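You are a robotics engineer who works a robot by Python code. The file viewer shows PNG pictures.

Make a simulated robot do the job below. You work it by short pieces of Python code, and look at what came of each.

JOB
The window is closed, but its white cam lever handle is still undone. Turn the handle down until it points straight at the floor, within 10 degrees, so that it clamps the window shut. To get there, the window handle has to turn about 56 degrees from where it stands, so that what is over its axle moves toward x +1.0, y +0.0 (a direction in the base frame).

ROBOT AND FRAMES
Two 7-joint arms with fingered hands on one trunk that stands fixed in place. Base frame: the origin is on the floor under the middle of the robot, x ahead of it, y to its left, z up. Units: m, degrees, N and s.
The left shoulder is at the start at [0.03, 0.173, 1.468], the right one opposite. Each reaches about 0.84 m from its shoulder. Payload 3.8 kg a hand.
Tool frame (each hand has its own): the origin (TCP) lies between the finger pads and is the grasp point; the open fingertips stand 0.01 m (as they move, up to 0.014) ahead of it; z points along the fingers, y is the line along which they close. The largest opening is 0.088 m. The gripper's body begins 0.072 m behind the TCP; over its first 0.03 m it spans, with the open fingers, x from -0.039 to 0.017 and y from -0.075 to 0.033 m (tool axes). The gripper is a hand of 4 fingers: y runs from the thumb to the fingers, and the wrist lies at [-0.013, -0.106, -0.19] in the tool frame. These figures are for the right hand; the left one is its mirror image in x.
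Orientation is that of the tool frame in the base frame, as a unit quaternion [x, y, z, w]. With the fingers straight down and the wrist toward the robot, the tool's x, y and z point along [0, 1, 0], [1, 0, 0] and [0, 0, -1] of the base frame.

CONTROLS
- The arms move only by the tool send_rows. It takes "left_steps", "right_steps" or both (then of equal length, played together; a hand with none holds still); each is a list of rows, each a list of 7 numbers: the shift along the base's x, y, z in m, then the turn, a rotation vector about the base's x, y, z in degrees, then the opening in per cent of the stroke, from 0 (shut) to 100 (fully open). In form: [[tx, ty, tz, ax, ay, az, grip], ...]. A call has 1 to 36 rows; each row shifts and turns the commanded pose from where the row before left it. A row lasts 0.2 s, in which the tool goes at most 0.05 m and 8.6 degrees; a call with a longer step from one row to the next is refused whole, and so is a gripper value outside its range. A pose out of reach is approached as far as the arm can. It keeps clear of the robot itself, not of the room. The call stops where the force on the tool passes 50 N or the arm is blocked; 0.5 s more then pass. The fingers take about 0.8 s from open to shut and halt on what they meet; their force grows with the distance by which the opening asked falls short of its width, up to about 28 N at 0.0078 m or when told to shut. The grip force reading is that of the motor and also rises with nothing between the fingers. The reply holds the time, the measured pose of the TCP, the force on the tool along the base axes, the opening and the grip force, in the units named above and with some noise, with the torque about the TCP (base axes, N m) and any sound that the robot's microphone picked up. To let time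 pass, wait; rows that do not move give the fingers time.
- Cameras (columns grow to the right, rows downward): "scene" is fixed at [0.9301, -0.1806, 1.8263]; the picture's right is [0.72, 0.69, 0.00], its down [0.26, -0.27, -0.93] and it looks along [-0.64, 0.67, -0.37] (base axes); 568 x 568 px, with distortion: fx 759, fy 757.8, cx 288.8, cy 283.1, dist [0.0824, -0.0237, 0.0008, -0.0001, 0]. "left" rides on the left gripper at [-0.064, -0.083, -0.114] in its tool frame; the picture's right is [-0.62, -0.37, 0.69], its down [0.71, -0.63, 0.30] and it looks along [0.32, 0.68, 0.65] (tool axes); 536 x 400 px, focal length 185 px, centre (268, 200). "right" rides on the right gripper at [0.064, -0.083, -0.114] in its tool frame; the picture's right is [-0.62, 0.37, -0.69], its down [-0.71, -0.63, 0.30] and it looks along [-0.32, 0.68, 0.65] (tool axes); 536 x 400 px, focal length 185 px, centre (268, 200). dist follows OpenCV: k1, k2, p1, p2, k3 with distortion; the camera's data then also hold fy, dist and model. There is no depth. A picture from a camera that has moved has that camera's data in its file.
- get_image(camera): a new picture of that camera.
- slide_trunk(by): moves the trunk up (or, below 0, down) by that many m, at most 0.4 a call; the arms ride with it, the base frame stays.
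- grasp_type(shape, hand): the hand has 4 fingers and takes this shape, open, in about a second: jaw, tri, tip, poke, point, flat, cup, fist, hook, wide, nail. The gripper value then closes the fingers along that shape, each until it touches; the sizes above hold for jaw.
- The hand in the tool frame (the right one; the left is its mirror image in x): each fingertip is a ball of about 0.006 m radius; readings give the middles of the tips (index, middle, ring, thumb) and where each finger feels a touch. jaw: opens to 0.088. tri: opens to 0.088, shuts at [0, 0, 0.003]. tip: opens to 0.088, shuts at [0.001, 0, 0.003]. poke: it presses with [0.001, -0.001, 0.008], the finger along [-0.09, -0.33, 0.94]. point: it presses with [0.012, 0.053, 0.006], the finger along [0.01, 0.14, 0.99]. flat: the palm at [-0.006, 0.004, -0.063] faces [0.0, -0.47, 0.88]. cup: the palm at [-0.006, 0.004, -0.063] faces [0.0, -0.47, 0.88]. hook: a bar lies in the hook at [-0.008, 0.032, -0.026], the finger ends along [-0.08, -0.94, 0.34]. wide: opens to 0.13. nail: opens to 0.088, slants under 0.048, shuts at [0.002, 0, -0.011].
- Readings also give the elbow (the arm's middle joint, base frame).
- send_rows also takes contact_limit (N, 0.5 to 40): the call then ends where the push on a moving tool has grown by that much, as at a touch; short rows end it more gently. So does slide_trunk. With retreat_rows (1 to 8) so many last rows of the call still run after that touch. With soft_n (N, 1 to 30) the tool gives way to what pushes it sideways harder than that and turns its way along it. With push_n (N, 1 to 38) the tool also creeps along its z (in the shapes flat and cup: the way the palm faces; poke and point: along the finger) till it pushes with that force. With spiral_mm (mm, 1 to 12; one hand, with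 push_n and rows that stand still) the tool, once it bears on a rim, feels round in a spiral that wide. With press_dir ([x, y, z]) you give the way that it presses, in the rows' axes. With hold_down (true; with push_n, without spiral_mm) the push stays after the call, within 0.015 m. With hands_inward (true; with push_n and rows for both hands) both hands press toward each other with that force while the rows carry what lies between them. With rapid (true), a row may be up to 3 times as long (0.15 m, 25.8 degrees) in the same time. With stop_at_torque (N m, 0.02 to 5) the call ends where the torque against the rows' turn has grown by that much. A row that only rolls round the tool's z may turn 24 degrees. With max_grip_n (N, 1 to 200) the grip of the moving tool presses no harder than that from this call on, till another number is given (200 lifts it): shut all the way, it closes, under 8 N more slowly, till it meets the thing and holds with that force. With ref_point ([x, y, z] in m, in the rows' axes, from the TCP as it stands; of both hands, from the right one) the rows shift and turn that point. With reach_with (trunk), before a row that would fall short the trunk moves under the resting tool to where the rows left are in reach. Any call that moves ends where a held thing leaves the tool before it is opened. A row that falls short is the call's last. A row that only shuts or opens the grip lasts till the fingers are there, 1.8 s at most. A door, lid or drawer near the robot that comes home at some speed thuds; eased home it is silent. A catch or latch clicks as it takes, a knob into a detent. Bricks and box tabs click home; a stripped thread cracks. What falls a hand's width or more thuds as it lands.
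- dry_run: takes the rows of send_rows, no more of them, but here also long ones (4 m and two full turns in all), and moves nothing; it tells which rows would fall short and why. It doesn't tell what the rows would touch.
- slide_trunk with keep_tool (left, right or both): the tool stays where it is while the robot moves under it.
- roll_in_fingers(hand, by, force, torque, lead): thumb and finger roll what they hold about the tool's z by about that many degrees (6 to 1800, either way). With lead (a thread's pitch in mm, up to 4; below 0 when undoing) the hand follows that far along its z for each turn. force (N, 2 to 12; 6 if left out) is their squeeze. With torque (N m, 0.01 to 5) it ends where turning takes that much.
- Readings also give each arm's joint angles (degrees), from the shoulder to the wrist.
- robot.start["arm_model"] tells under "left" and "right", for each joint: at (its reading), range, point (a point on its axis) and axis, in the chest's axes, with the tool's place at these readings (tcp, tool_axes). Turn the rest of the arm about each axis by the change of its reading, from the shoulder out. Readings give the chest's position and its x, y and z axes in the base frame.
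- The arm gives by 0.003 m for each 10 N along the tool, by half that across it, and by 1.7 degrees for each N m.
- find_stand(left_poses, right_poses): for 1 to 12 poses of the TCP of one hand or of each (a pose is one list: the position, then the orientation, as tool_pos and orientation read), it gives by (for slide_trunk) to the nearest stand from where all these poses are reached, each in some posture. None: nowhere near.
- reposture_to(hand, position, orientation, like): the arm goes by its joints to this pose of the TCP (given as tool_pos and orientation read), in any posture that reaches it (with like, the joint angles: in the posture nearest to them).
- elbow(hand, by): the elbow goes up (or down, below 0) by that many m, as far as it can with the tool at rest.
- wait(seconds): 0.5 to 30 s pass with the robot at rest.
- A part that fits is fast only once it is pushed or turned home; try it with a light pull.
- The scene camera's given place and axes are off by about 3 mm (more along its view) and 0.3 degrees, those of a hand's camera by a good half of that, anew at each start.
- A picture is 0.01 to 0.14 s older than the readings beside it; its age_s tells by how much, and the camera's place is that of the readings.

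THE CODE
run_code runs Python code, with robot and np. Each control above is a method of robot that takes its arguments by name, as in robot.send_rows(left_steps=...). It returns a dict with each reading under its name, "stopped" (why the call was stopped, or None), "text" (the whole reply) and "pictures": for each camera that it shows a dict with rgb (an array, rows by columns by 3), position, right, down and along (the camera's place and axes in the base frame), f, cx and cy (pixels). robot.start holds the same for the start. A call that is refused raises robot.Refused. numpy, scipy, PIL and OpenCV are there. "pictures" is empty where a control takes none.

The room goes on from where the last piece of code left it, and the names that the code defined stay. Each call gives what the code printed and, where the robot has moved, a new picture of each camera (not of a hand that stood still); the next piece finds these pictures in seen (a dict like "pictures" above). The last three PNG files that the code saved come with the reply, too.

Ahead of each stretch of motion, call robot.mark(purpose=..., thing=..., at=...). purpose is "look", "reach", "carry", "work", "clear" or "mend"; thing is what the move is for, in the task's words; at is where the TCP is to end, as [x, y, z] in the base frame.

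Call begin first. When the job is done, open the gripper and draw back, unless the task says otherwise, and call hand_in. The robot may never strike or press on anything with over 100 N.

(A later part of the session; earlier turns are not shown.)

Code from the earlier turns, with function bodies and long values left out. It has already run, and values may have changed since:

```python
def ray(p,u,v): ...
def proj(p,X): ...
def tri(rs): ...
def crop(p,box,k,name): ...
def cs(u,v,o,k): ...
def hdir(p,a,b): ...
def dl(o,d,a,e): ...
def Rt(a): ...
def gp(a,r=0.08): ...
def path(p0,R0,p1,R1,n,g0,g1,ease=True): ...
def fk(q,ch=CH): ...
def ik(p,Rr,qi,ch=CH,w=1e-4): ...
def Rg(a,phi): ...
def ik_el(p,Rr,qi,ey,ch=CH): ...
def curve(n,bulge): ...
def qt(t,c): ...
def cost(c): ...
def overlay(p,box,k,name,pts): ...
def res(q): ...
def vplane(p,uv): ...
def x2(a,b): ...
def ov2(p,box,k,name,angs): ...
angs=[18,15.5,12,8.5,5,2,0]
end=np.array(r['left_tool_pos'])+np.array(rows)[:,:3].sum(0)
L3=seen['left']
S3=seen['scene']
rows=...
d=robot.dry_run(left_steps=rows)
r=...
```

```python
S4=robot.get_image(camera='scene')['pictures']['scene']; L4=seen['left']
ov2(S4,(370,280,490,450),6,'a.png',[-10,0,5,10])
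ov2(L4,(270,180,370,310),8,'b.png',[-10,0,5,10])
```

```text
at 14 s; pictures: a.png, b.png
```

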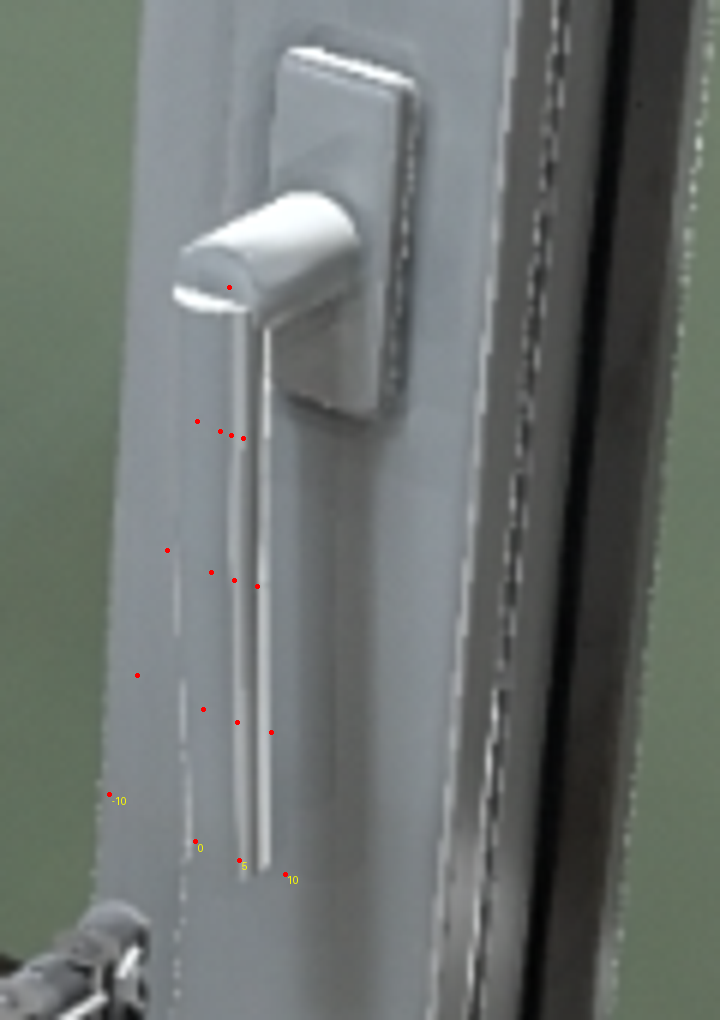

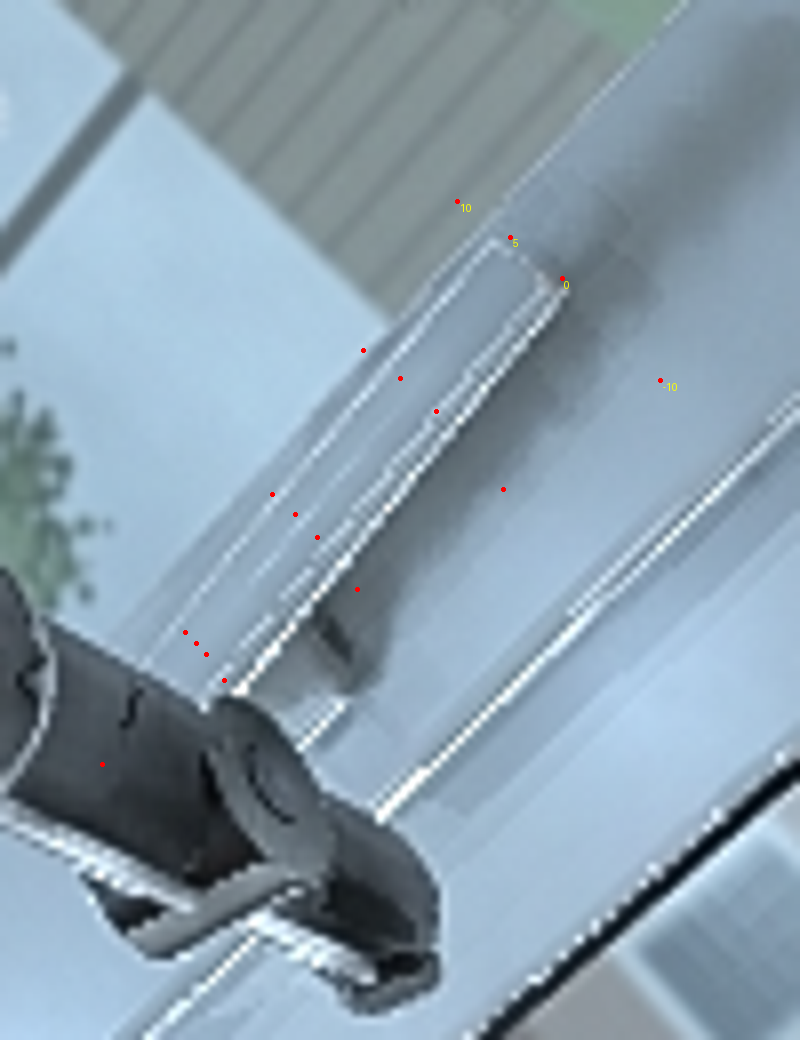

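Request:
hand_in()

```text
Handed in.
```

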